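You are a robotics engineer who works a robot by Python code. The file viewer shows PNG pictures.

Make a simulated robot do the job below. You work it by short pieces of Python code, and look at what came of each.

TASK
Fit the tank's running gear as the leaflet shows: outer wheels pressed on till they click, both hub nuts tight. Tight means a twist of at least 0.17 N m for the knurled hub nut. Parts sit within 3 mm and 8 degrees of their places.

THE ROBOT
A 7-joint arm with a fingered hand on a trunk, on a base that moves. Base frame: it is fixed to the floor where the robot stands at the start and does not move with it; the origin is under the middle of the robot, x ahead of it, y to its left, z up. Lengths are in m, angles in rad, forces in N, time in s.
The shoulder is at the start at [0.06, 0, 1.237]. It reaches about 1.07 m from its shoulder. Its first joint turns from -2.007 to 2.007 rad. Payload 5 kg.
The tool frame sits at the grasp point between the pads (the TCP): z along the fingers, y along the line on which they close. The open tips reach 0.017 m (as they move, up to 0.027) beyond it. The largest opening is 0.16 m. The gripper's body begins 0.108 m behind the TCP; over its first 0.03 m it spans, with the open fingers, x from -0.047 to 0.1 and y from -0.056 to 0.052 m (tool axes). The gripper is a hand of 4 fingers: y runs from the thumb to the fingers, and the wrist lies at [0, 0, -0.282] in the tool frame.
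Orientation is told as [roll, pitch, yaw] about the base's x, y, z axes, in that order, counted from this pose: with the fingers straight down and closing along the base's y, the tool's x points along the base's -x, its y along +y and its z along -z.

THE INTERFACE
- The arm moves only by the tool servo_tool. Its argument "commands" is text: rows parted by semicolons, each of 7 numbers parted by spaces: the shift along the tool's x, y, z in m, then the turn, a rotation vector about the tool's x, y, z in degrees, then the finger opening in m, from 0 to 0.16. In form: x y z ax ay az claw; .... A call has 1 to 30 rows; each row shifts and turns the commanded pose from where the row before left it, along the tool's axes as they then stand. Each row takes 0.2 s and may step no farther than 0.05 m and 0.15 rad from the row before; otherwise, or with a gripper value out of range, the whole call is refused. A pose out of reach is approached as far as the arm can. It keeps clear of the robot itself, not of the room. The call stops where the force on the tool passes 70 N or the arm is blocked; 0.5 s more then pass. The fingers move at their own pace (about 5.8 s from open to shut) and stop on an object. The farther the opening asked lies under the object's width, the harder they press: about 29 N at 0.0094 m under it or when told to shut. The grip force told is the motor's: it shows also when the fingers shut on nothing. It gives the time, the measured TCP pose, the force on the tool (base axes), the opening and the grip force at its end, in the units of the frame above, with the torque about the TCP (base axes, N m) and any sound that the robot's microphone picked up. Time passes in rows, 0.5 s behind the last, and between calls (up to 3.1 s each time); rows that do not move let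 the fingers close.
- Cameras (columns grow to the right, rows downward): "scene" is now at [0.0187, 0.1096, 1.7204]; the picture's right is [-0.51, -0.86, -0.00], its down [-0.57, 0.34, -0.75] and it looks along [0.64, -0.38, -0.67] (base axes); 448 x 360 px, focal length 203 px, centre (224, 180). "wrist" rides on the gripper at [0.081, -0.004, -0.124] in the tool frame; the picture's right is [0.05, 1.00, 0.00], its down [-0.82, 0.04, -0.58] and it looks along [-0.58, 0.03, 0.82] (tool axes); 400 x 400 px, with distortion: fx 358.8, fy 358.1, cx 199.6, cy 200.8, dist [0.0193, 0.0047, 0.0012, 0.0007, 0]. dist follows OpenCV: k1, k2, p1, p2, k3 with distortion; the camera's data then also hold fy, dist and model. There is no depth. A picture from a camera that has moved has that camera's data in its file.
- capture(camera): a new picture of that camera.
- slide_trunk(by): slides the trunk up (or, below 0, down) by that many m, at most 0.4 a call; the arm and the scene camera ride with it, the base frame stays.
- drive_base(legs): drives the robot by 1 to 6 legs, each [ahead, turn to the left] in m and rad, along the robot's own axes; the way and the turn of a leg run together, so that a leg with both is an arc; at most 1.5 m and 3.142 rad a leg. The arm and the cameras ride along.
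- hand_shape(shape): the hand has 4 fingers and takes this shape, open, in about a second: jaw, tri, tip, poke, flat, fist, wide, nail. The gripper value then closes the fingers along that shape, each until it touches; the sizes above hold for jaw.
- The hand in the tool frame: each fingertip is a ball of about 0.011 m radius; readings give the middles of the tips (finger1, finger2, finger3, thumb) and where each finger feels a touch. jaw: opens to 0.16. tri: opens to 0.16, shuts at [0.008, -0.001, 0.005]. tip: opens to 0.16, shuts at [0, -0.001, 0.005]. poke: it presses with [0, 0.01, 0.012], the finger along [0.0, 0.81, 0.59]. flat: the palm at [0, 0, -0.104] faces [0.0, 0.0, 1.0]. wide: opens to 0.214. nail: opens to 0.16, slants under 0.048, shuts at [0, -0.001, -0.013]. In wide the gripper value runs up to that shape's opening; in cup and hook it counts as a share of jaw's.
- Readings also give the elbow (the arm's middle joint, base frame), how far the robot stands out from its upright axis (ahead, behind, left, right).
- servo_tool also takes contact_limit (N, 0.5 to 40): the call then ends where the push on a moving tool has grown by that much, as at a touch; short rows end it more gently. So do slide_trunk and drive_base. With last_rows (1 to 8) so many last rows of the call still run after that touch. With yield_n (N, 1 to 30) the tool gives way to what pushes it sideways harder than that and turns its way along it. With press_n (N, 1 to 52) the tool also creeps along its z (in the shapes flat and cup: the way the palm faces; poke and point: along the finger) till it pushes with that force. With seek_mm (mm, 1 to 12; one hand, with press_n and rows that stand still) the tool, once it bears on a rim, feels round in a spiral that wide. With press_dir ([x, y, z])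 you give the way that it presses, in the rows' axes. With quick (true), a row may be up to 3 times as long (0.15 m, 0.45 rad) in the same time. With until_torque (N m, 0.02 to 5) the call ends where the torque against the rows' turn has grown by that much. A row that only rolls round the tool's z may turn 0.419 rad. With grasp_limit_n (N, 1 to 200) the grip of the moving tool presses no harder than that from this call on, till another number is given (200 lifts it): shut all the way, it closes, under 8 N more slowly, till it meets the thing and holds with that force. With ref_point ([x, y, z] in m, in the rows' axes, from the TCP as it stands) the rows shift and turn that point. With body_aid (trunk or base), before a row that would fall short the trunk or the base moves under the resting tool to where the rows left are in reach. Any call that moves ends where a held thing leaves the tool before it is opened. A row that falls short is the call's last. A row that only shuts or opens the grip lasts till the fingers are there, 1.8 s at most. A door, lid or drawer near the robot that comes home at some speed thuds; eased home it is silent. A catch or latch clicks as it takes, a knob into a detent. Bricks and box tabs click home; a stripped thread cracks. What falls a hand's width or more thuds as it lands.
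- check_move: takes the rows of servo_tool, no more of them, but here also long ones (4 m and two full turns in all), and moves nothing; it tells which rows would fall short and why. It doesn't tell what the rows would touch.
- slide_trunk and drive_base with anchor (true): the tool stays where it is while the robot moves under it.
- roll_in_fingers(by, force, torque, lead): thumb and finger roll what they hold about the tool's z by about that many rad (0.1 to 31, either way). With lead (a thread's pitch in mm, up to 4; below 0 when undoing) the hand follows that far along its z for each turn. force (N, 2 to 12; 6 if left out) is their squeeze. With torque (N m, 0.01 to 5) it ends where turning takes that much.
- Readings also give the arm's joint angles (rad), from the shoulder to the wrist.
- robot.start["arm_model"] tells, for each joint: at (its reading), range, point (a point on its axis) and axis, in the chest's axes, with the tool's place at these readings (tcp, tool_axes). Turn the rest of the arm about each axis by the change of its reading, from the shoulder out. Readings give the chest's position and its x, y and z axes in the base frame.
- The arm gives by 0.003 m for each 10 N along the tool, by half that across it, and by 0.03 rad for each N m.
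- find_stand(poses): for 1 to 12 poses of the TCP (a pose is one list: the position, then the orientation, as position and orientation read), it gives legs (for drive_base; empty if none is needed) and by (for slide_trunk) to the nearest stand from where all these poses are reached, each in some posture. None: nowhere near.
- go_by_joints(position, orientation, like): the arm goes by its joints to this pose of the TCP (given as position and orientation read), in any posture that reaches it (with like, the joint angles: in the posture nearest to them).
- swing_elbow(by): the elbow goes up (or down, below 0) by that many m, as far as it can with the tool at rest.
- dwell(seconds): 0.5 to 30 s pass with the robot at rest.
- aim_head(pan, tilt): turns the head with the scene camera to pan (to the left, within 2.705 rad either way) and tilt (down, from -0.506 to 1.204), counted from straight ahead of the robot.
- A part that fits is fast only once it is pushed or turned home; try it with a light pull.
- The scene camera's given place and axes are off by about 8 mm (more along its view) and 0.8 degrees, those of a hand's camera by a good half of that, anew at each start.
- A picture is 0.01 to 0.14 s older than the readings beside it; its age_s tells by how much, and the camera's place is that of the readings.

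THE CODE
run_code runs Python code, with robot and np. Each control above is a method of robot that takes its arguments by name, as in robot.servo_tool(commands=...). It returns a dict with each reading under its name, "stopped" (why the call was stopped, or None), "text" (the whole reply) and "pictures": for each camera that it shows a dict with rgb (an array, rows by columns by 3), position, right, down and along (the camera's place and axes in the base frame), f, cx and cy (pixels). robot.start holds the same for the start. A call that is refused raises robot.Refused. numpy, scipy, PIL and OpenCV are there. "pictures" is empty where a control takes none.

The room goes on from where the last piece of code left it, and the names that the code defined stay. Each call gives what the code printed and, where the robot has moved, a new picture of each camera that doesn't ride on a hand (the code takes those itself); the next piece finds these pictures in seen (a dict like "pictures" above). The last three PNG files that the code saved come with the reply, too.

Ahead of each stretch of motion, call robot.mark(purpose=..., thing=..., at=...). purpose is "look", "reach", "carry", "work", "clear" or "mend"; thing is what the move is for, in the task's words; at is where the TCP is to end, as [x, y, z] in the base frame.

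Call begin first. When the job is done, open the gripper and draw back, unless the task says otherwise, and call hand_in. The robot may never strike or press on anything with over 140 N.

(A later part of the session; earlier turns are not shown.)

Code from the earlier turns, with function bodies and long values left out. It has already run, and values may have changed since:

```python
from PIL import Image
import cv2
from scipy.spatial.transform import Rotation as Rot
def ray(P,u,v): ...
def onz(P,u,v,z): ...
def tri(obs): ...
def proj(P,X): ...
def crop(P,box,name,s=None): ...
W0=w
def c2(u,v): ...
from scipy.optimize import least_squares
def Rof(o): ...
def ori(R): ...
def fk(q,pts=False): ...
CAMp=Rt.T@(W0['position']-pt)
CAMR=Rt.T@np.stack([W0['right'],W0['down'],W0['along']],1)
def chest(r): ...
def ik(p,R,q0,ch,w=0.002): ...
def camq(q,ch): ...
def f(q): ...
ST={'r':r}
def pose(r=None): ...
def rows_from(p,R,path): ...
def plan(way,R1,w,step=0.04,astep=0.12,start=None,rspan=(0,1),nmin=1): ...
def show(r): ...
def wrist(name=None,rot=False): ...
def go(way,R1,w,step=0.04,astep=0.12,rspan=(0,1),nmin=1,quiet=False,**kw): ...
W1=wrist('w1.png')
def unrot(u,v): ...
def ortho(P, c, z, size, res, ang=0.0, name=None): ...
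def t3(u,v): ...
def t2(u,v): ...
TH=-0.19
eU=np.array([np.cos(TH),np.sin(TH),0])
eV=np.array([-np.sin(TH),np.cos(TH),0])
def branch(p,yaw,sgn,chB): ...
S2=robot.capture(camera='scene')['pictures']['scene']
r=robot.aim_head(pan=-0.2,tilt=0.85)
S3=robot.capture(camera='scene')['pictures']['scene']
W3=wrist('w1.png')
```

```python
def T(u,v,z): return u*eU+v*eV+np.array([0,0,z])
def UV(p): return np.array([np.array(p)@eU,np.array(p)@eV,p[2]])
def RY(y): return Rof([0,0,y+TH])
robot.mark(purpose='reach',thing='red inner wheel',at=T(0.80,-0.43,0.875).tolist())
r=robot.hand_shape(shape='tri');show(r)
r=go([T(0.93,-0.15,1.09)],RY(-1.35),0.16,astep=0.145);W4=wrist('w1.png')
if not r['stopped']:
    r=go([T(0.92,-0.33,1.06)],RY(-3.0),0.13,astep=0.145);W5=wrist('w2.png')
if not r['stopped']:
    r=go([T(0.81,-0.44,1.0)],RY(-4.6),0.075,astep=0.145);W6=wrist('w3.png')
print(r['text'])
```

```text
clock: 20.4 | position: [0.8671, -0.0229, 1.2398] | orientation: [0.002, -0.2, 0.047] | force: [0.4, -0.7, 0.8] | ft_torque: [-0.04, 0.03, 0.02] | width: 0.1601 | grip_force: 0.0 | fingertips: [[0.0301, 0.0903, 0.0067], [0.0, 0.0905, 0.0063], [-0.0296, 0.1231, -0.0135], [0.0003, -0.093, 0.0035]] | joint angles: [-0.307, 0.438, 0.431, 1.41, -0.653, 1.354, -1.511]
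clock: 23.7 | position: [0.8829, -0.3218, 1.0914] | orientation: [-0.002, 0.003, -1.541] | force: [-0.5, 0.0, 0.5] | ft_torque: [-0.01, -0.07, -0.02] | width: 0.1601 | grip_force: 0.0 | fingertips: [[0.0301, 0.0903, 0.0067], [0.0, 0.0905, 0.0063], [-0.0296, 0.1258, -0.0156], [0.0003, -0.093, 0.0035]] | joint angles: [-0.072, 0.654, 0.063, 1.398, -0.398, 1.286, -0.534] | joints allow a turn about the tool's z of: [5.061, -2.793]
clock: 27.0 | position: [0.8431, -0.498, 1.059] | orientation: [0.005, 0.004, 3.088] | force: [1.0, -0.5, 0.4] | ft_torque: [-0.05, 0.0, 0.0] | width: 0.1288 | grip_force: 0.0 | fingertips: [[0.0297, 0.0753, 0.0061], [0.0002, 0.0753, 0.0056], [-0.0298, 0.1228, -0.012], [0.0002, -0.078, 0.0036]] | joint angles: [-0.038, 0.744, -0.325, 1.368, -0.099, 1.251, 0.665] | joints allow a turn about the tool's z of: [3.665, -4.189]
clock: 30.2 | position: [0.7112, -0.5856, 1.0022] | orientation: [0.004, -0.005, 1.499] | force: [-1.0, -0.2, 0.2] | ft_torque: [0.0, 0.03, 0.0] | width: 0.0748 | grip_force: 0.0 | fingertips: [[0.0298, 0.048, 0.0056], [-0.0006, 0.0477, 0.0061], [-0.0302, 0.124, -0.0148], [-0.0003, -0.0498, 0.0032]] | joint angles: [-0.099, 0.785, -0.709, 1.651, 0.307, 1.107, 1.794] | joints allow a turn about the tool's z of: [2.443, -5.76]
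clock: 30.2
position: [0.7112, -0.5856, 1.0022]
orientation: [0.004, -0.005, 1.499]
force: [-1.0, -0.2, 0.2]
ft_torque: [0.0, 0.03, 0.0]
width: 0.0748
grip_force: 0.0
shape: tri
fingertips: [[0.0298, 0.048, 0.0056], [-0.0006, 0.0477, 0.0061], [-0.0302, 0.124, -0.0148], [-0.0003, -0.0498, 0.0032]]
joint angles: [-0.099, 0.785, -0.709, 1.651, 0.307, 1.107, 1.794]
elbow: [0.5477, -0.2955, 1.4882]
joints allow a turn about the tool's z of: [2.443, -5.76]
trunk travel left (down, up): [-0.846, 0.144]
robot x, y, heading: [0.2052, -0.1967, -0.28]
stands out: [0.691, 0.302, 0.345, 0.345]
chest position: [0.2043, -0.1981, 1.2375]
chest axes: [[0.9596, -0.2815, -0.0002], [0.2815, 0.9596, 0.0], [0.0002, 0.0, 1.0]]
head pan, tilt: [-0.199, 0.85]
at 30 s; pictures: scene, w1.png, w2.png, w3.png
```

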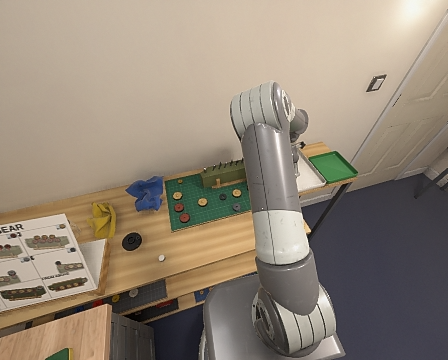

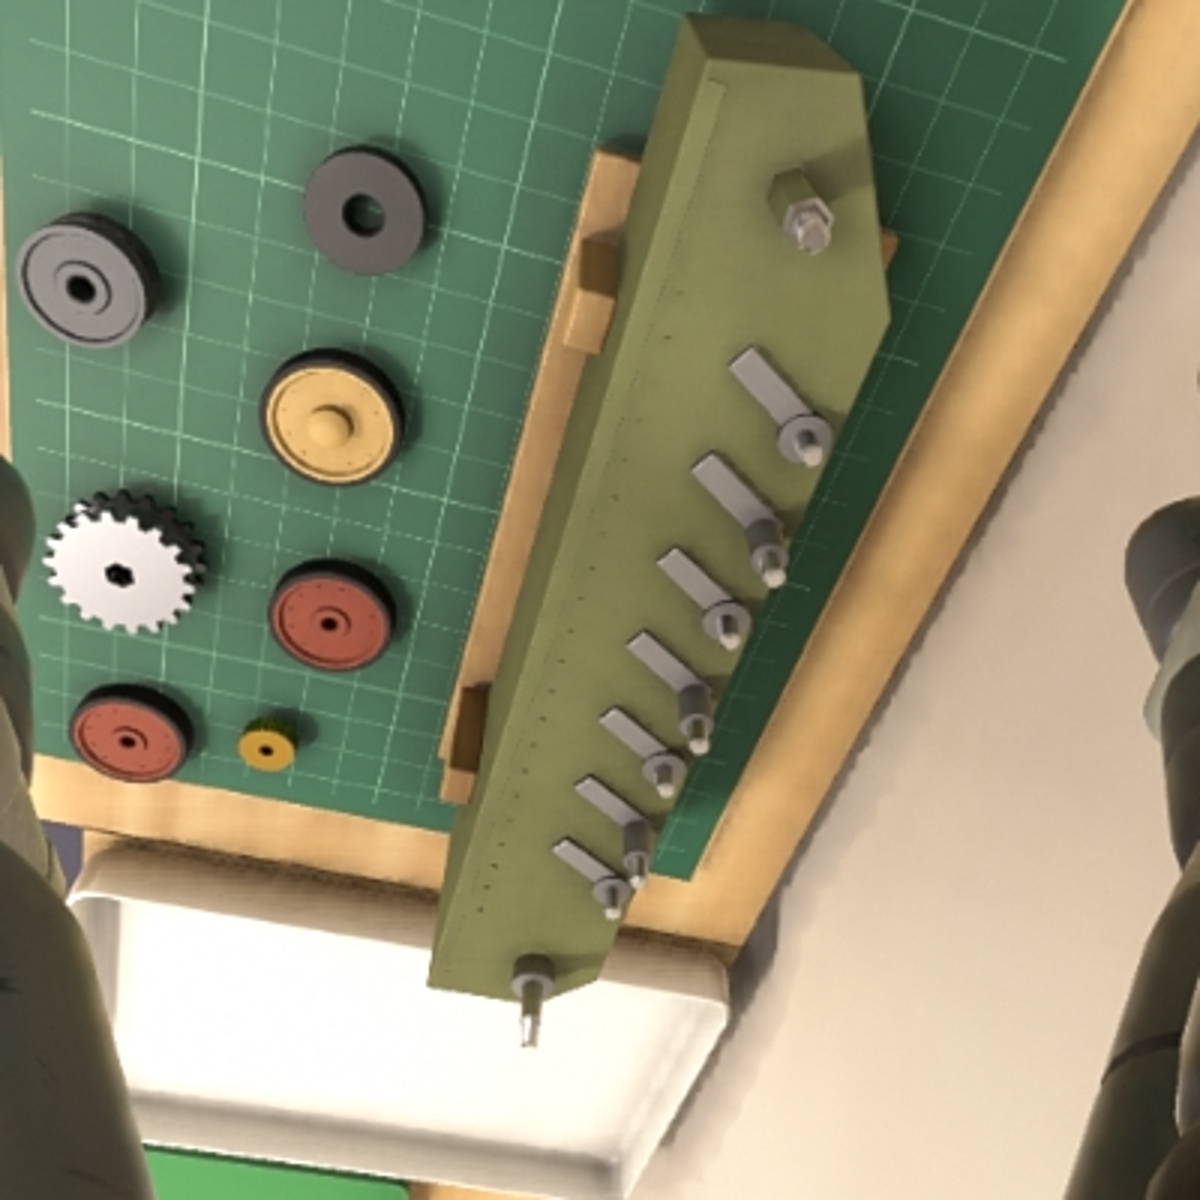

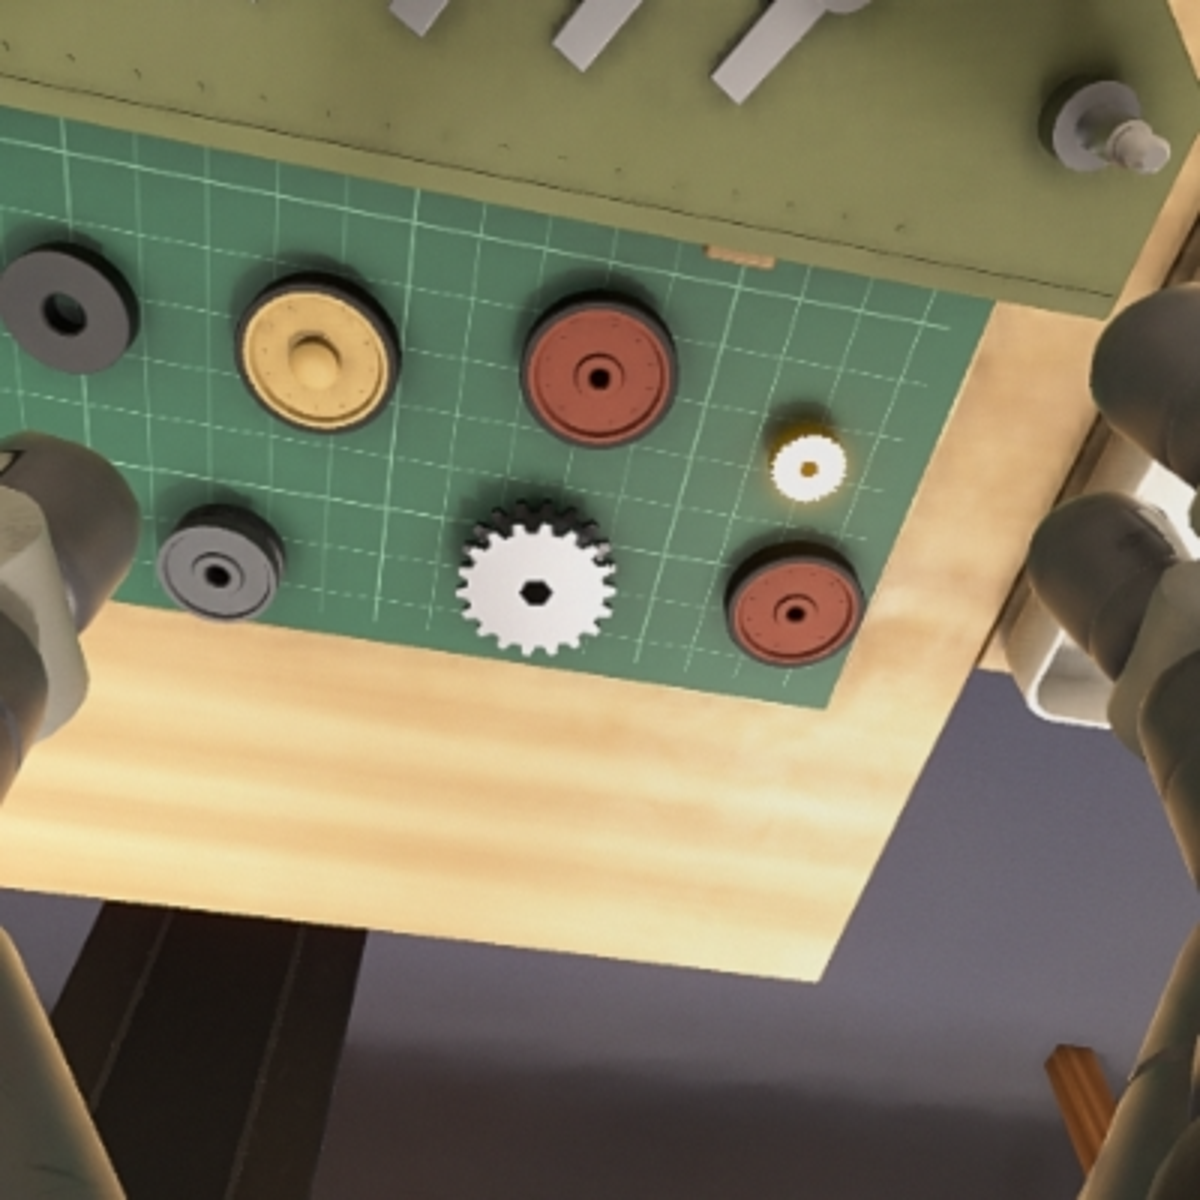

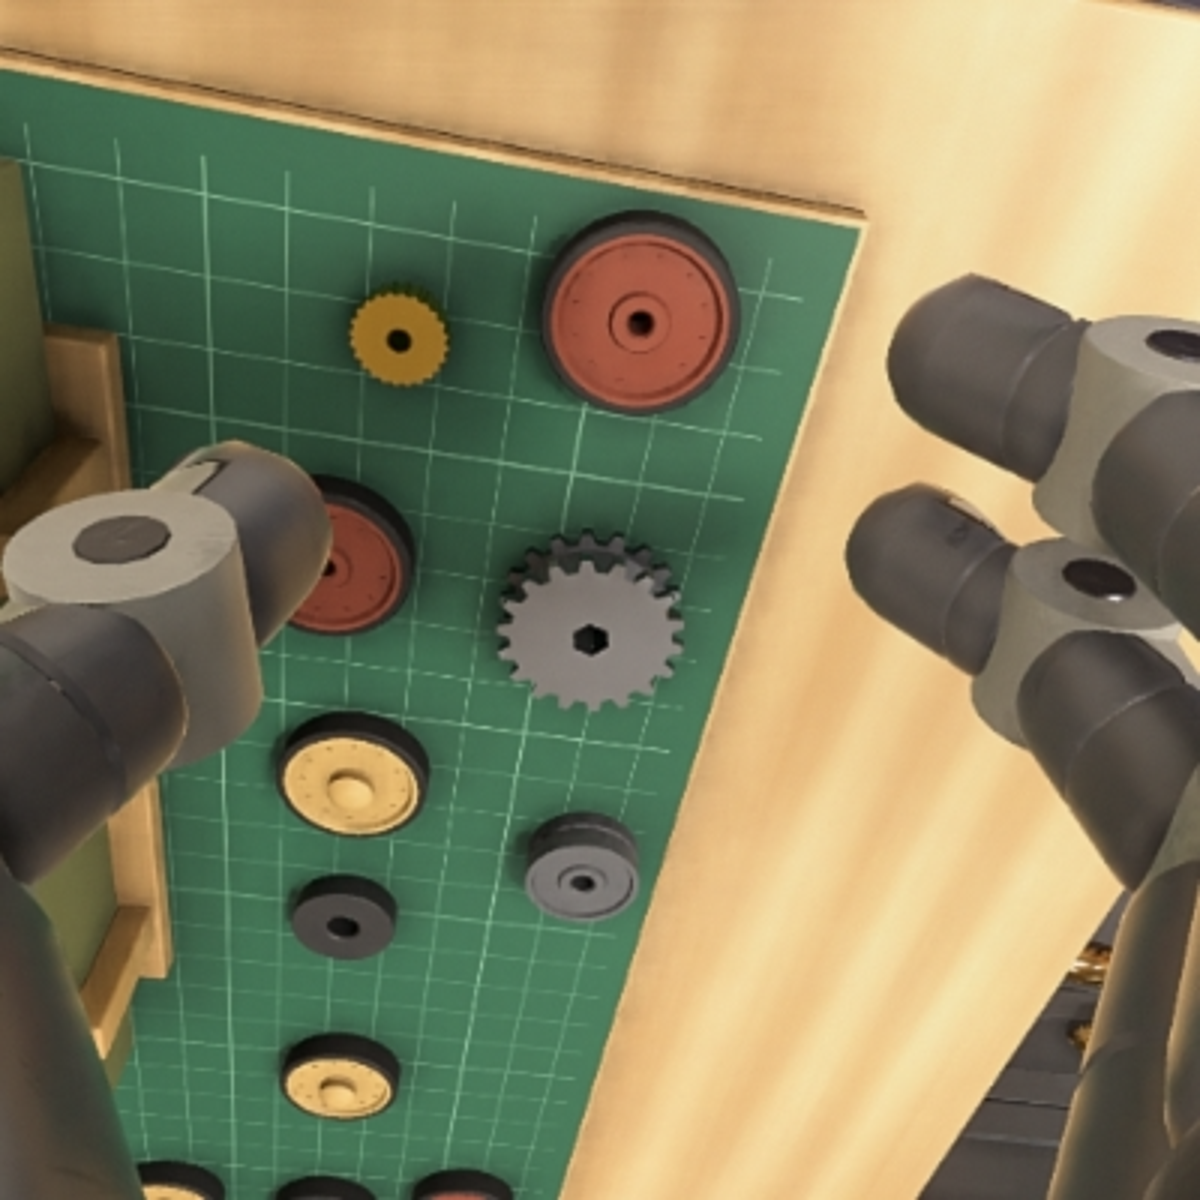

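```python
VIEWS={'W1':W1,'W3':W3,'W4':W4,'W5':W5,'W6':W6}
OBS=[]
def dark(P,u,v,rad):
    g=P['rgb'].astype(float).mean(2);yy,xx=np.mgrid[:400,:400]
    for _ in range(4):
        m=(xx-u)**2+(yy-v)**2<rad**2;lo=g[m].min();hi=np.percentile(g[m],75)
        w=np.clip((hi-0.2*(hi-lo)-g)/(0.5*(hi-lo)),0,1)*m;u=(w*xx).sum()/w.sum();v=(w*yy).sum()/w.sum()
    return u,v
def add(view,d):
    for k,a in d.items():
        u,v=t3(*a[:2])
        if len(a)>2:u,v=dark(VIEWS[view],u,v,a[2])
        OBS.append((view,k,u,v))
add('W1',{'red4':(106,684,3),'sprk':(233,641,5),'idler':(388,562,4.5),'nutR':(179,747,3.5),'red3':(295,731,3),'black':(525,641),'red2':(843,434,4),'red1':(902,526,4),'nutL':(910,751,3.5),'matFR':(24,625),'matBL':(1048,745),'hullFR':(181,946),'hullFL':(709,803),'hullNose':(737,836)})
add('W3',{'nutL':(232,203,4.5),'matBL':(404,306)})
add('W4',{'red4':(128,741,4.5),'sprk':(120,574,7),'idler':(81,288,6.5),'nutR':(266,750,4),'red3':(329,624,4.5),'black':(364,215),'hullFR':(428,986),'hullFL':(707,60),'hullNose':(860,73)})
add('W5',{'red4':(795,613,5),'sprk':(535,592,7),'idler':(217,575,6),'nutR':(809,469,4.5),'red3':(599,378,6),'black':(64,313),'matFR':(826,709),'hullFR':(1104,320)})
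add('W6',{'red4':(640,323,8),'sprk':(590,639,9),'idler':(582,883,5),'nutR':(398,341,7),'black':(343,927),'matFR':(862,227)})
def toolpose(P):
    Rc=np.stack([P['right'],P['down'],P['along']],1);U,_,Vt=np.linalg.svd(Rc@CAMR.T);R=U@Vt
    return P['position']-R@CAMp,R
for k,P in VIEWS.items():
    p,R=P['pose'];print(k,R.T@(P['position']-p),Rot.from_matrix(CAMR.T@R.T@np.stack([P['right'],P['down'],P['along']],1)).as_rotvec())
KK=(358.8,358.1,199.6,200.8);DD=W4['dist']
def pj(c,Rc,X):
    cc=(np.atleast_2d(X)-c)@Rc;x=cc[:,0]/cc[:,2];y=cc[:,1]/cc[:,2]
    k1,k2,p1,p2,_=DD;r2=x*x+y*y;g=1+k1*r2+k2*r2*r2
    x,y=x*g+2*p1*x*y+p2*(r2+2*x*x),y*g+p1*(r2+2*y*y)+2*p2*x*y
    return np.stack([KK[2]+KK[0]*x,KK[3]+KK[1]*y],1)
```

```text
W1 [ 0.0819 -0.0053 -0.1226] [-0.0016  0.0019 -0.0002]
W3 [ 0.0831 -0.005  -0.1229] [-0.0019  0.0006  0.0013]
W4 [ 0.0819 -0.0041 -0.122 ] [-0.0018  0.0005  0.0008]
W5 [ 0.0799 -0.0035 -0.1228] [-0.0025  0.0013 -0.0032]
W6 [ 0.0801 -0.0042 -0.1219] [-0.0016  0.0009  0.0007]
at 30 s; pictures: none, as the robot has not moved
```

```python
def given(P):
    Rc=np.stack([P['right'],P['down'],P['along']],1);U,_,Vt=np.linalg.svd(Rc);return np.array(P['position']),U@Vt
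RT=np.stack([eU,eV,[0,0,1.]],0)   # base -> table axes
def campose(P,he,d=np.zeros(6)):
    c,Rc=given(P);c=c+Rc@he[:3];Rc=Rc@Rot.from_rotvec(he[3:]).as_matrix()
    return RT@c+d[:3],Rot.from_rotvec(d[3:]).as_matrix()@RT@Rc
HE=np.zeros(6);DV={};PTS={};GRID=np.array([0.8,-0.3,0.0,0.02,0.02,0.858]);GOBS={}
def gridxyz(G,ij):
    c,s=np.cos(G[2]),np.sin(G[2]);a=ij[:,0]*G[3];b=ij[:,1]*G[4]
    return np.stack([G[0]+c*a-s*b,G[1]+s*a+c*b,np.full(len(a),G[5])],1)
def BA(verbose=True):
    global HE,GRID
    vs=list(VIEWS);cnt={}
    for v,k,_,_ in OBS:cnt[k]=cnt.get(k,0)+1
    ks=[k for k in cnt if cnt[k]>1]
    for k in ks:
        if k not in PTS: PTS[k]=RT@tri([(VIEWS[v],a,b) for v,kk,a,b in OBS if kk==k])[0]
    x0=np.r_[HE,GRID,np.concatenate([DV.get(v,np.zeros(6)) for v in vs]),np.concatenate([PTS[k] for k in ks])]
    ob={v:([ks.index(k) for vv,k,a,b in OBS if vv==v and k in ks],np.array([(a,b) for vv,k,a,b in OBS if vv==v and k in ks])) for v in vs}
    G0=GRID.copy()
    def f(x,rep=False):
        he=x[:6];G=x[6:12];D=x[12:12+6*len(vs)].reshape(-1,6);X=x[12+6*len(vs):].reshape(-1,3)
        out=[he[:3]/0.005,he[3:]/0.008,(G-G0)/0.05]
        for v,d in zip(vs,D):
            c,Rc=campose(VIEWS[v],he,d);s=np.array([.004,.004,.001,.002,.002,.006]) if v=='W1' else np.array([.0007]*3+[.002]*3)
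            out.append(d/s);idx,uv=ob[v];e1=e2=0
            if len(idx):e=(pj(c,Rc,X[idx])-uv).ravel();out.append(e/0.4);e1=np.abs(e).max()
            if v in GOBS:
                ij,uv2,nn=GOBS[v];e=((pj(c,Rc,gridxyz(G,ij))-uv2)*nn).sum(1);out.append(e/0.4);e2=e.std()
            if rep:print(v,np.round(d*1000,1),'pt max %.2f grid sd %.2f'%(e1,e2))
        return np.concatenate(out)
    s=least_squares(f,x0,x_scale=0.001,loss='soft_l1',f_scale=2.0,max_nfev=30);x=s.x
    HE=x[:6];GRID=x[6:12]
    for i,v in enumerate(vs):DV[v]=x[12+6*i:18+6*i]
    for i,k in enumerate(ks):PTS[k]=x[12+6*len(vs)+3*i:15+6*len(vs)+3*i]
    sd=np.sqrt(np.diag(np.linalg.pinv(s.jac.T@s.jac)))
    print('HE',np.round(HE*1000,1),'+-',np.round(sd[:6]*1000,1),'GRID',np.round(GRID*1000,2))
    if verbose:
        f(x,True)
        for k in ks:print(k,PTS[k])
BA()
def cam(v): return campose(VIEWS[v],HE,DV.get(v,np.zeros(6)))
def asP(v):
    c,Rc=cam(v);P=dict(VIEWS[v]);P.update(position=c,right=Rc[:,0],down=Rc[:,1],along=Rc[:,2]);return P
zm=PTS['matFR'][2]
Image.fromarray(np.vstack([ortho(asP(v),(0.85,-0.3),zm,(0.4,0.22),0.0004) for v in('W4','W5','W6')])).save('o1.png')
```

```text
HE [ 1.1 -0.4 -0.3  3.4 -0.5 -1.1] +- [1.6 3.  4.2 2.2 4.  3.8] GRID [ 800. -300.   -0.   20.   20.  858.]
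W1 [ 0.   0.2  0.1  0.4 -0.2 -1.6] pt max 0.51 grid sd 0.00
W3 [-0.   0.  -0.   0.1  0.1 -0. ] pt max 0.05 grid sd 0.00
W4 [-0.  -0.1  0.1 -0.9  0.5  1.3] pt max 0.67 grid sd 0.00
W5 [ 0.1  0.  -0.2  0.3 -0.9 -1.3] pt max 0.37 grid sd 0.00
W6 [-0.1  0.   0.  -0.   0.3  0.3] pt max 0.20 grid sd 0.00
red4 [ 0.795  -0.4272  0.8677]
sprk [ 0.792  -0.3342  0.8756]
idler [ 0.7767 -0.2261  0.8729]
nutR [ 0.8531 -0.4139  0.871 ]
red3 [ 0.87   -0.3414  0.8685]
black [ 0.8595 -0.1804  0.8666]
nutL [1.0263 0.0117 0.869 ]
matFR [ 0.7457 -0.456   0.857 ]
matBL [1.0652 0.0953 0.856 ]
hullFR [ 0.9393 -0.44    0.953 ]
hullFL [ 0.9384 -0.0998  0.9544]
hullNose [ 0.972  -0.0937  0.9513]
at 30 s; pictures: o1.png
```

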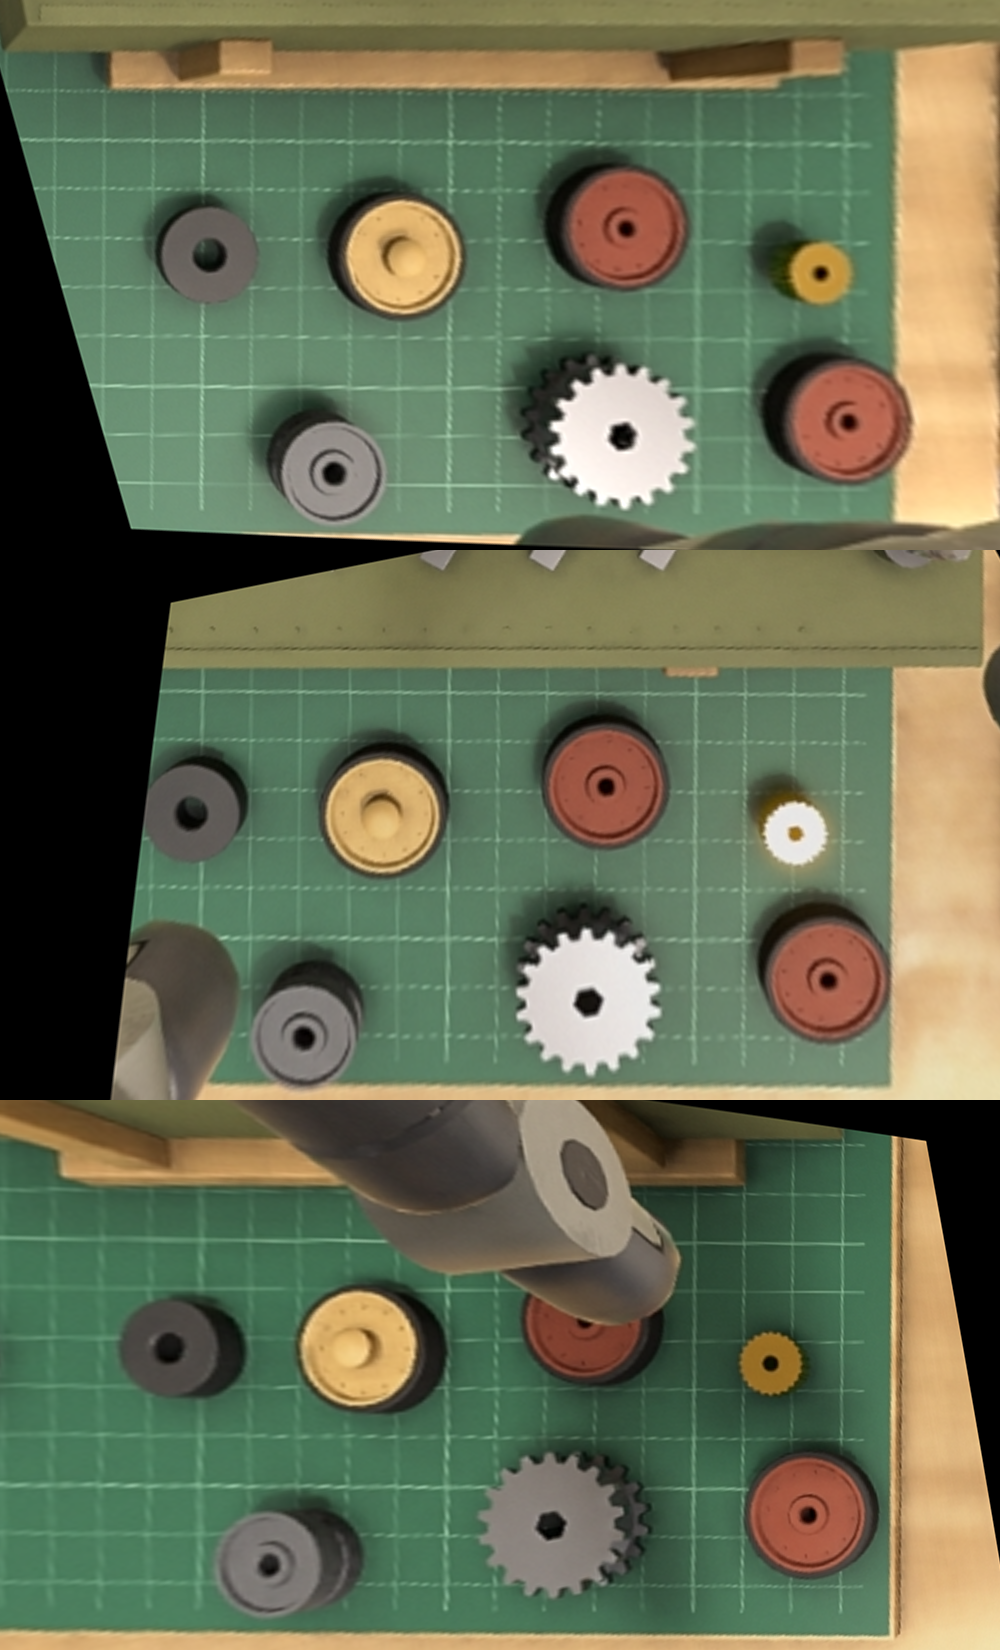

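```python
from scipy.ndimage import map_coordinates
GRID=np.array([0.8052,-0.2792,-0.005,0.0198,0.0198,zm])
def gridobs(v,sr=2.5,maxn=250):
    P=VIEWS[v];c,Rc=cam(v);im=P['rgb'].astype(float);g=im.mean(2)
    green=((im[...,1]>im[...,0]+14)&(im[...,2]>im[...,0]-4)&(im[...,1]>im[...,2]+5)).astype(float)
    ij=[];dd=[]
    for i in range(-2,13):
        for j in range(-8,19):
            if j<18: ij.append((i,j+.5));dd.append((0,.3))
            if i<12: ij.append((i+.5,j));dd.append((.3,0))
    ij=np.array(ij,float);dd=np.array(dd)
    ok=((gridxyz(GRID,ij)-c)@Rc[:,2])>0.08;ij=ij[ok];dd=dd[ok]
    a=pj(c,Rc,gridxyz(GRID,ij));b=pj(c,Rc,gridxyz(GRID,ij+dd))-a
    res=[];ss=np.arange(-sr-2,sr+2.01,0.25);ts=np.linspace(-1,1,15)
    for k in range(len(ij)):
        if not(8<a[k,0]<392 and 8<a[k,1]<392) or np.linalg.norm(b[k])<2.5:continue
        nn=np.array([-b[k,1],b[k,0]])/np.linalg.norm(b[k])
        Q=a[k]+ss[:,None,None]*nn+ts[None,:,None]*b[k]
        if map_coordinates(green,[Q[...,1],Q[...,0]],order=1).mean()<0.97:continue
        pr=map_coordinates(g,[Q[...,1],Q[...,0]],order=1).mean(1)
        rd=pr[8:-8]-0.5*(pr[:-16]+pr[16:]);m=rd.argmax()
        if rd[m]<4 or m<2 or m>len(rd)-3:continue
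        sl=slice(max(0,m-4),m+5);w=np.clip(rd[sl]-0.4*rd[m],0,None);s0=(w*ss[8:-8][sl]).sum()/w.sum()
        res.append(np.r_[ij[k],a[k]+s0*nn,nn])
    res=np.array(res)
    if len(res)>maxn:res=res[np.random.RandomState(0).choice(len(res),maxn,False)]
    if len(res)>=6:GOBS[v]=(res[:,:2],res[:,2:4],res[:,4:6])
    return len(res)
for it in range(2):
    print([gridobs(v) for v in VIEWS]);BA(it==1)
crop(W4,(215,40,305,230),'c1.png',8);crop(W4,(155,190,265,360),'c2.png',8);crop(W5,(330,10,400,70),'c3.png',12)
```

```text
[250, 61, 163, 99, 215]
HE [ 1.4 -0.1 -0.8  5.3 -0.6  0.5] +- [0.9 2.8 3.8 1.2 2.3 2.7] GRID [ 805.38 -278.37   -7.27   19.67   19.79  856.73]
[250, 64, 157, 98, 212]
HE [ 1.4 -0.1 -0.8  5.3 -0.7  0.5] +- [0.9 2.8 3.8 1.2 2.3 2.7] GRID [ 805.38 -278.39   -7.29   19.67   19.79  856.77]
W1 [ 1.2  0.5 -0.3 -0.1  0.8 -1.4] pt max 0.89 grid sd 0.12
W3 [-0.1  0.1 -0.1  0.6  0.2  0.1] pt max 0.15 grid sd 0.16
W4 [ 0.1 -0.3  0.4  0.   0.   1.1] pt max 0.72 grid sd 0.15
W5 [ 0.1  0.4 -0.4  0.5 -0.3 -1.5] pt max 0.45 grid sd 0.17
W6 [-0.2 -0.2  0.2  0.8  0.3  0.5] pt max 0.32 grid sd 0.17
red4 [ 0.7946 -0.4272  0.8664]
sprk [ 0.7917 -0.3338  0.8746]
idler [ 0.7766 -0.2254  0.872 ]
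nutR [ 0.853  -0.414   0.8697]
red3 [ 0.8699 -0.3413  0.8671]
black [ 0.8597 -0.1797  0.8657]
nutL [1.0243 0.0123 0.8697]
matFR [ 0.7449 -0.4561  0.8556]
matBL [1.0634 0.0957 0.8565]
hullFR [ 0.9392 -0.4406  0.9518]
hullFL [ 0.9393 -0.0994  0.9526]
hullNose [ 0.9733 -0.0933  0.9491]
at 30 s; pictures: c1.png, c2.png, c3.png
```

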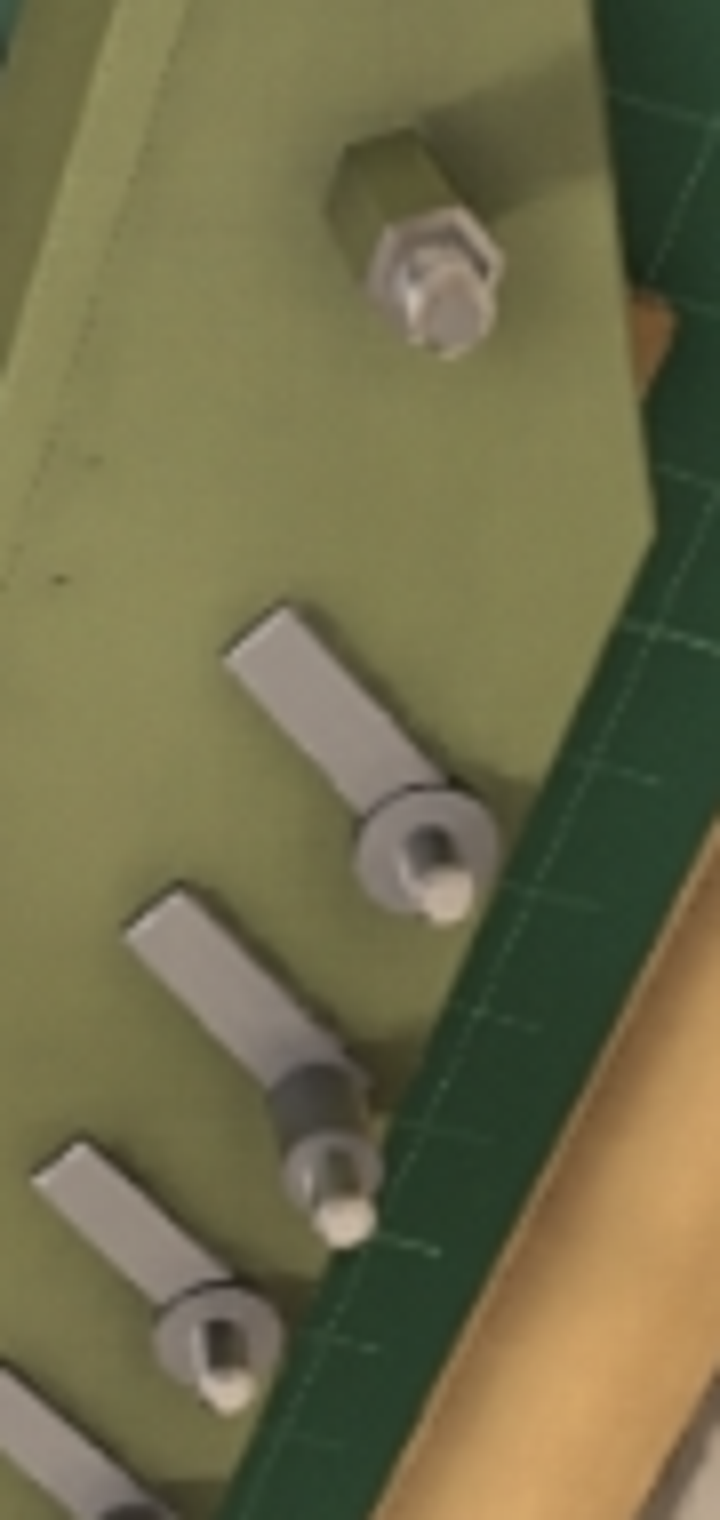

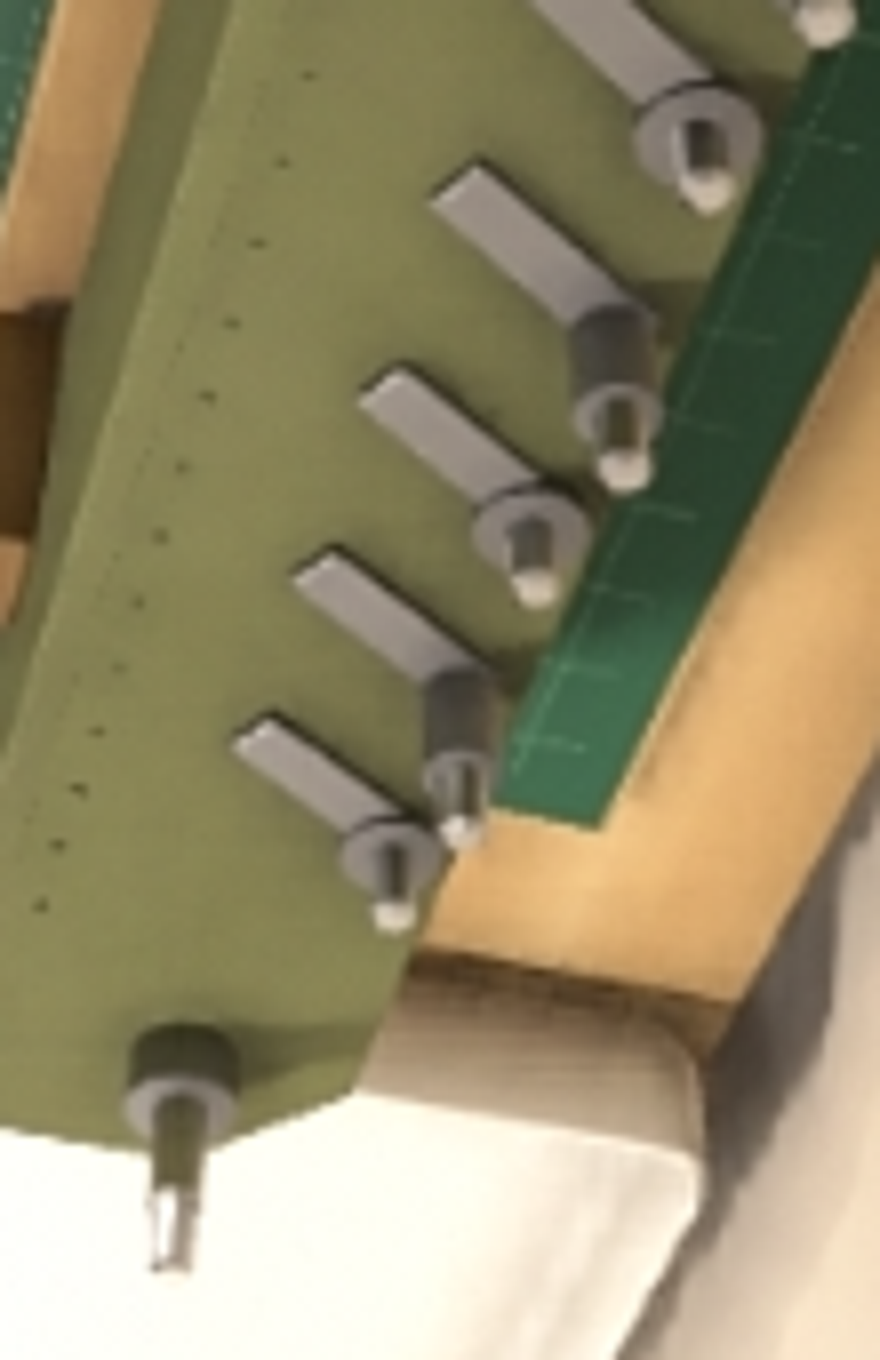

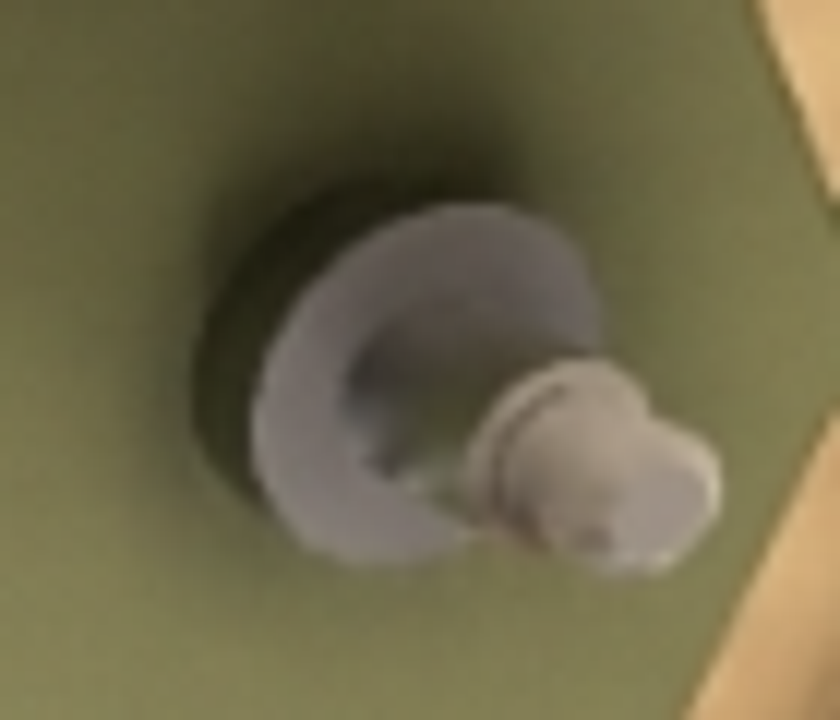

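```python
def addc(view,org,s,d):
    for k,(u,v) in d.items(): OBS.append((view,k,org[0]+(u+.5)/s-.5,org[1]+(v+.5)/s-.5))
addc('W4',(215,40),8,{'spTip':(454,315),'a1':(446,903),'a2':(345,1225),'a3':(231,1393)})
addc('W4',(155,190),8,{'a4':(625,473),'a5':(536,591),'a6':(459,836),'a7':(394,918),'idTip':(170,1263),'idCol':(183,1108)})
addc('W5',(330,10),12,{'idTip':(660,508),'idCol':(430,385)})
addc('W1',(50,220),7,{'spTip':(1266,549),'a1':(1073,597),'a2':(959,666),'a3':(848,653),'a4':(734,722),'a5':(628,708),'a6':(516,778),'a7':(419,763),'idTip':(188,844)})
OBS[:]=[o for o in OBS if o[1] not in('hullNose',)]
BA()
def zalong(v,xy,u,w):
    o,d=ray(asP(v),u,w);t=((np.array(xy)-o[:2])@d[:2])/(d[:2]@d[:2]);return o+t*d
for k,org,a in [('spTip',(215,40),(437,268)),('spTip',(215,40),(390,185)),('a1',(215,40),(428,853)),('a2',(215,40),(332,1175)),('a3',(215,40),(218,1337)),('a4',(155,190),(617,420)),('a5',(155,190),(531,533)),('a6',(155,190),(459,780)),('a7',(155,190),(390,855))]:
    print(k,'collar',zalong('W4',PTS[k][:2],org[0]+a[0]/8-.44,org[1]+a[1]/8-.44))
print('id shoulder',zalong('W5',PTS['idTip'][:2],330+560/12-.46,10+457/12-.46))
def handeye():
    cs=[];rs=[]
    for v,P in VIEWS.items():
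        p,R=P['pose'];c,Rc=campose(P,HE);cs.append(R.T@(RT.T@c-p));rs.append(R.T@RT.T@Rc)
    return np.mean(cs,0),Rot.from_matrix(rs).mean().as_matrix()
HC,HR=handeye();print(HC,HR)
def overlay(P,c,Rc,circles=(),balls=(),box=(0,0,400,400),s=3,name='ov.png'):
    im=np.array(Image.fromarray(P['rgb']).crop(box).resize(((box[2]-box[0])*s,(box[3]-box[1])*s),Image.BICUBIC))
    th=np.linspace(0,2*np.pi,48,endpoint=False)
    def dots(X,col):
        for u,v in (pj(c,Rc,X)-box[:2]+.5)*s-.5: cv2.circle(im,(int(round(u)),int(round(v))),1,col,-1)
    for X,rad in circles: dots(np.array(X)+rad*np.stack([np.cos(th),np.sin(th),0*th],1)[::(1 if rad>0.006 else 4)],(0,255,255))
    for X,rad in balls:
        d=np.array(X)-c;d/=np.linalg.norm(d);a=np.cross(d,[1,0,0]);a/=np.linalg.norm(a);b=np.cross(d,a)
        dots(np.array(X)+rad*(np.outer(np.cos(th),a)+np.outer(np.sin(th),b)),(255,0,255))
    Image.fromarray(im).save(name)
overlay(W6,HC,HR,balls=[(t,0.011) for t in W6['tips']],name='ov.png')
p=PTS['red4'];n_=PTS['nutR']
overlay(W6,*cam('W6'),circles=[(p,0.025),([p[0],p[1],GRID[5]],0.025),(p,0.003),(n_,0.012),([n_[0],n_[1],GRID[5]],0.012)],box=(105,60,255,145),s=8,name='ov2.png')
```

```text
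HE [ 1.5 -0.2 -1.1  4.8 -0.7  0.5] +- [0.9 2.8 3.8 1.1 2.3 2.7] GRID [ 805.3  -278.48   -7.37   19.68   19.8   856.94]
W1 [ 0.9  0.6 -0.3 -0.1  0.7 -1.7] pt max 0.85 grid sd 0.13
W3 [-0.1  0.1 -0.   0.6  0.2  0.1] pt max 0.16 grid sd 0.16
W4 [ 0.1 -0.4  0.3  0.1  0.3  1. ] pt max 0.73 grid sd 0.15
W5 [ 0.2  0.5 -0.4  0.2  0.1 -1.3] pt max 0.47 grid sd 0.17
W6 [-0.2 -0.2  0.3  0.4  0.3  0.4] pt max 0.33 grid sd 0.17
red4 [ 0.7945 -0.4273  0.8666]
sprk [ 0.7916 -0.334   0.8748]
idler [ 0.7765 -0.2255  0.8722]
nutR [ 0.8529 -0.4141  0.8699]
red3 [ 0.8699 -0.3414  0.8673]
black [ 0.8596 -0.1798  0.8658]
nutL [1.0243 0.0123 0.87  ]
matFR [ 0.7447 -0.4562  0.8559]
matBL [1.0633 0.0957 0.8568]
hullFR [ 0.9393 -0.4407  0.952 ]
hullFL [ 0.9392 -0.0994  0.9528]
spTip [ 0.9673 -0.121   0.9875]
a1 [ 0.9941 -0.179   0.9639]
a2 [ 0.9935 -0.2094  0.9767]
a3 [ 0.994  -0.2409  0.9638]
a4 [ 0.9932 -0.2712  0.9769]
a5 [ 0.9937 -0.3034  0.9637]
a6 [ 0.9923 -0.3325  0.9779]
a7 [ 0.9933 -0.3647  0.9647]
idTip [ 0.9766 -0.4183  0.9847]
idCol [ 0.9768 -0.4173  0.961 ]
spTip collar [ 0.9677 -0.1205  0.9756]
spTip collar [ 0.9677 -0.1206  0.949 ]
a1 collar [ 0.9941 -0.179   0.9529]
a2 collar [ 0.9933 -0.2094  0.9674]
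a3 collar [ 0.9936 -0.2411  0.9533]
a4 collar [ 0.993  -0.2713  0.9682]
a5 collar [ 0.9936 -0.3035  0.9539]
a6 collar [ 0.9925 -0.3324  0.9692]
a7 collar [ 0.9928 -0.3649  0.9545]
id shoulder [ 0.9765 -0.4182  0.9744]
[ 0.0822 -0.003  -0.1232] [[ 0.0511 -0.8181 -0.5727]
 [ 0.9987  0.0425  0.0284]
 [ 0.0011 -0.5734  0.8192]]
at 30 s; pictures: ov.png, ov2.png
```

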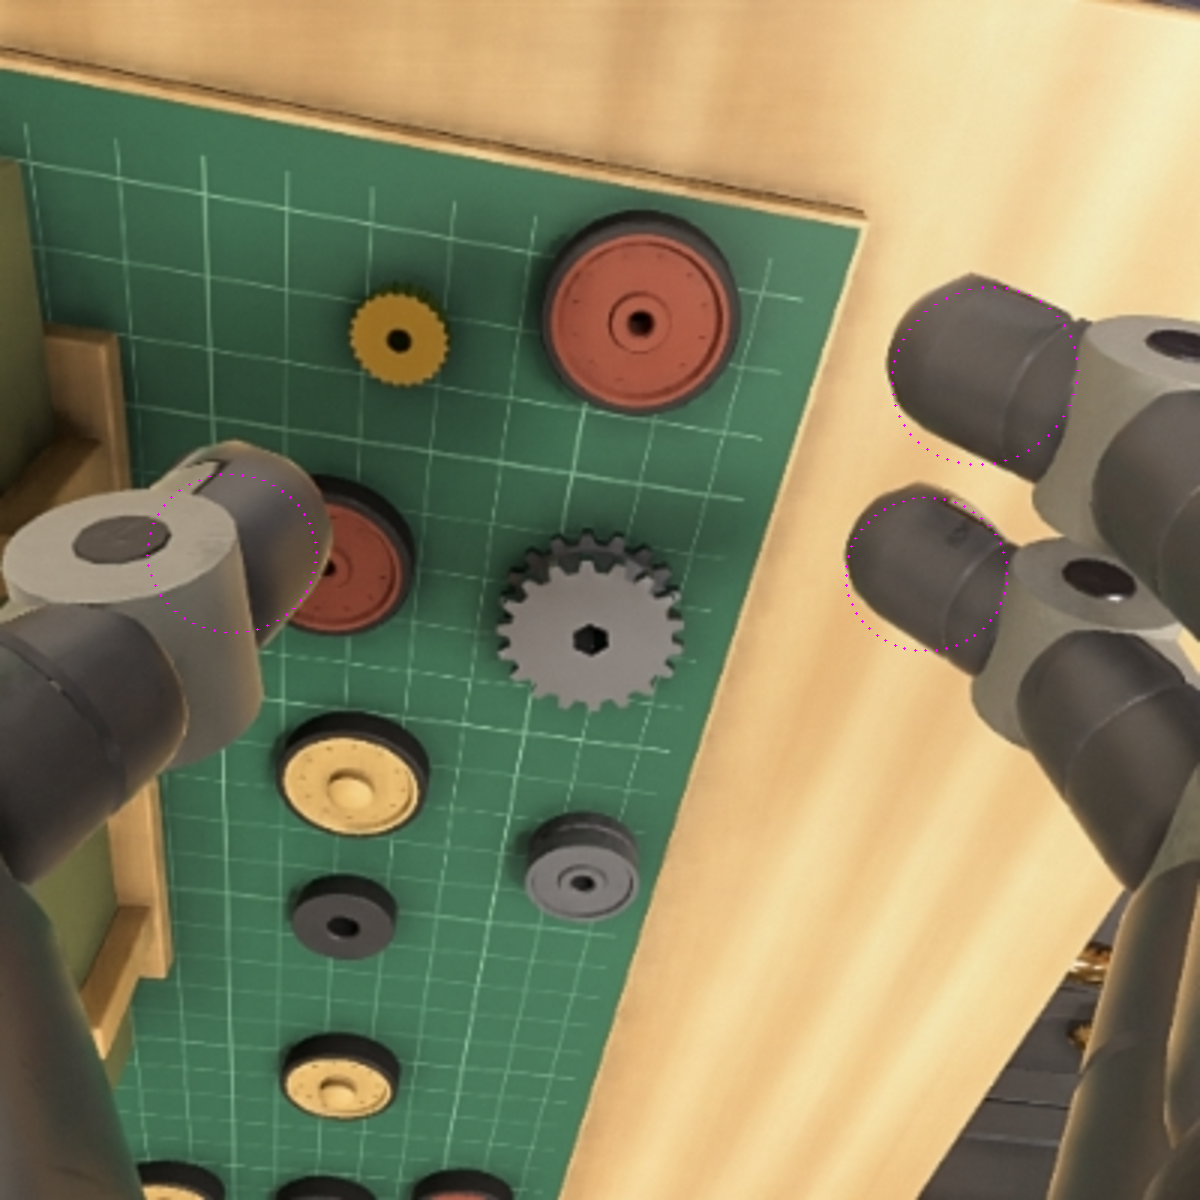

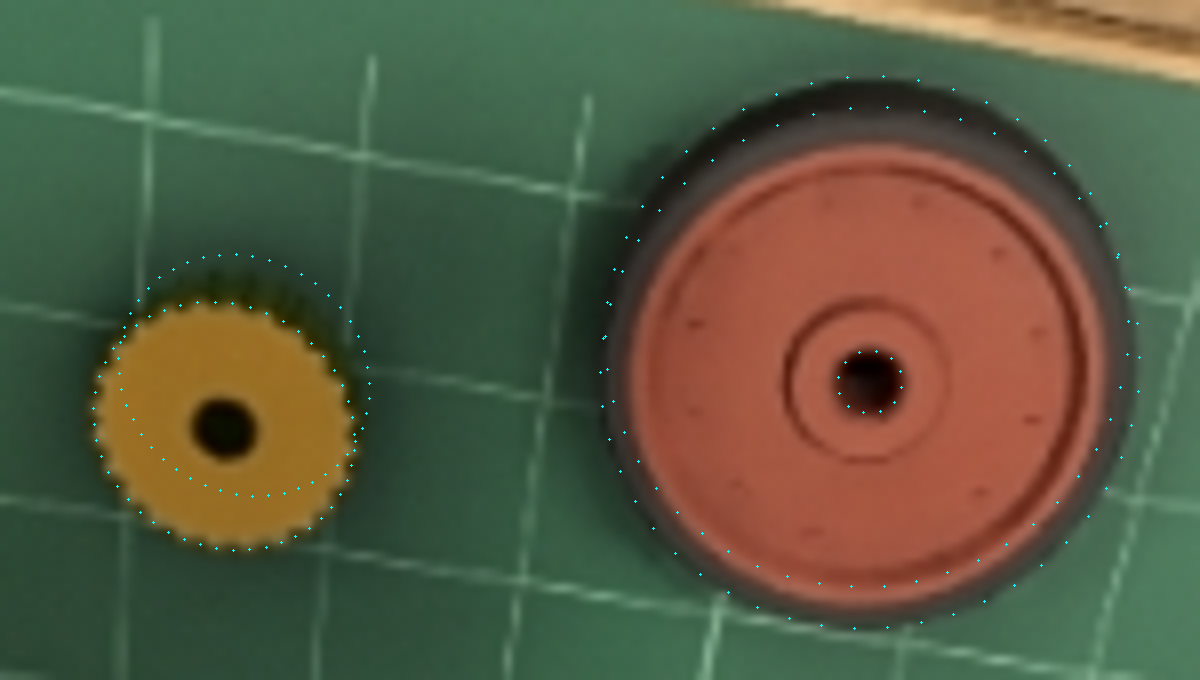

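```python
def tool_from_cam(c,Rc):
    R=Rc@HR.T;return c-R@HC,R     # table axes
prev=None
for v,tg in [('W3',None),('W4',(0.93,-0.15,1.09)),('W5',(0.92,-0.33,1.06)),('W6',(0.81,-0.44,1.0))]:
    P=VIEWS[v];a,Ra=tool_from_cam(*cam(v));b,Rb=tool_from_cam(*campose(P,HE));m=RT@P['pose'][0];Rm=RT@P['pose'][1]
    print(v,'BA',a,ori(Ra),'cam',b,ori(Rb),'read',m,ori(Rm))
    if tg is not None: print('   expected from true start',prev[0]+prev[1]@prev[3].T@(np.array(tg)-prev[2]))
    prev=(a,Ra,m,Rm)
for i in range(3):
    P=wrist();print(P['position'],P['along'])
```

```text
W3 BA [0.8541 0.1404 1.2397] [ 0.0034 -0.1999  0.2354] cam [0.8542 0.1402 1.2398] [ 0.0027 -0.2     0.2355] read [0.8558 0.1413 1.2397] [ 0.002 -0.2    0.237]
W4 BA [ 0.9281 -0.149   1.0913] [-0.0022  0.0032 -1.351 ] cam [ 0.9279 -0.1487  1.091 ] [-0.0019  0.0031 -1.352 ] read [ 0.9278 -0.1493  1.0914] [-0.002  0.003 -1.351]
   expected from true start [ 0.9279 -0.1507  1.0896]
W5 BA [ 0.9207 -0.3304  1.059 ] [ 0.0033  0.0032 -3.0038] cam [ 0.9206 -0.3309  1.0594] [ 0.0035  0.0033 -3.0026] read [ 0.922  -0.3298  1.059 ] [ 0.005   0.004  -3.0052]
   expected from true start [ 0.9203 -0.3298  1.0599]
W6 BA [ 0.8084 -0.4396  1.002 ] [ 0.0046 -0.0051  1.6887] cam [ 0.8086 -0.4395  1.0017] [ 0.0044 -0.0047  1.6883] read [ 0.809  -0.4407  1.0022] [ 0.004 -0.005  1.689]
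   expected from true start [ 0.8088 -0.4406  0.9999]
[ 0.7101 -0.6664  1.1237] [ 0.0092  0.5814 -0.8137]
[ 0.7101 -0.6664  1.1237] [ 0.0092  0.5814 -0.8137]
[ 0.7101 -0.6664  1.1237] [ 0.0092  0.5814 -0.8137]
at 30 s; pictures: none, as the robot has not moved
```

```python
NV=[10]
def pose(r=None):
    r=r or ST['r']
    if ST.get('for') is r: return ST['pose']
    return np.array(r['position']),Rof(r['orientation'])
def look(name=None,verbose=True):
    ST['for']=None;P=wrist(name);NV[0]+=1;v='V%d'%NV[0];VIEWS[v]=P
    n=0
    for it in range(2):
        n=gridobs(v,3 if it==0 else 2)
        if v not in GOBS:break
        ij,uv2,nn=GOBS[v];X=gridxyz(GRID,ij)
        f=lambda d:np.r_[d/np.array([.0006]*3+[.0015]*3),((pj(*campose(P,HE,d),X)-uv2)*nn).sum(1)/0.6]
        DV[v]=least_squares(f,np.zeros(6),x_scale=.001,loss='soft_l1').x
    a,Ra=tool_from_cam(*cam(v));ST['pose']=(RT.T@a,RT.T@Ra);ST['for']=ST['r'];ST['v']=v
    if verbose:print(v,'tcp',a,'ori',ori(Ra),'grid',n,np.round(DV.get(v,np.zeros(6))*1000,1))
    return v
def RYt(y): return Rof([0,0,y])
def goT(way,Rt_,w,**kw): return go([RT.T@np.array(x,float) for x in way],None if Rt_ is None else RT.T@Rt_,w,**kw)
def mark(purpose,thing,p): robot.mark(purpose=purpose,thing=thing,at=(RT.T@np.array(p,float)).round(4).tolist())
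ZM=0.857
look()
Rg=RYt(1.68);g=PTS['red4']-Rg@np.array([0.007,-0.001,0]);g[2]=ZM+0.017;print(g)
mark('reach','red inner wheel',g)
r=goT([g+[0,0,0.02]],Rg,0.064,step=0.025)
v=look('w1.png')
```

```text
V11 tcp [ 0.8084 -0.4396  1.002 ] ori [ 0.0047 -0.0051  1.6886] grid 217 [-0.2 -0.2  0.3  0.3  0.3  0.4]
[ 0.7927 -0.4205  0.874 ]
clock: 31.9 | position: [0.7012, -0.5647, 0.8931] | orientation: [-0.001, 0.005, 1.489] | force: [0.4, -0.1, 0.6] | ft_torque: [0.03, -0.02, 0.02] | width: 0.0639 | grip_force: 0.1 | fingertips: [[0.0306, 0.0423, 0.006], [0.0003, 0.0429, 0.0057], [-0.0296, 0.1164, -0.0077], [0.0, -0.044, 0.0044]] | joint angles: [-0.075, 0.918, -0.611, 1.735, 0.522, 0.852, 1.785] | joints allow a turn about the tool's z of: [1.745, -5.934]
V12 tcp [ 0.7939 -0.4216  0.8931] ori [-0.0014  0.0045  1.6808] grid 66 [ 0.5  1.1  0.9  0.1 -0.2  0.4]
at 32 s; pictures: scene, w1.png
```

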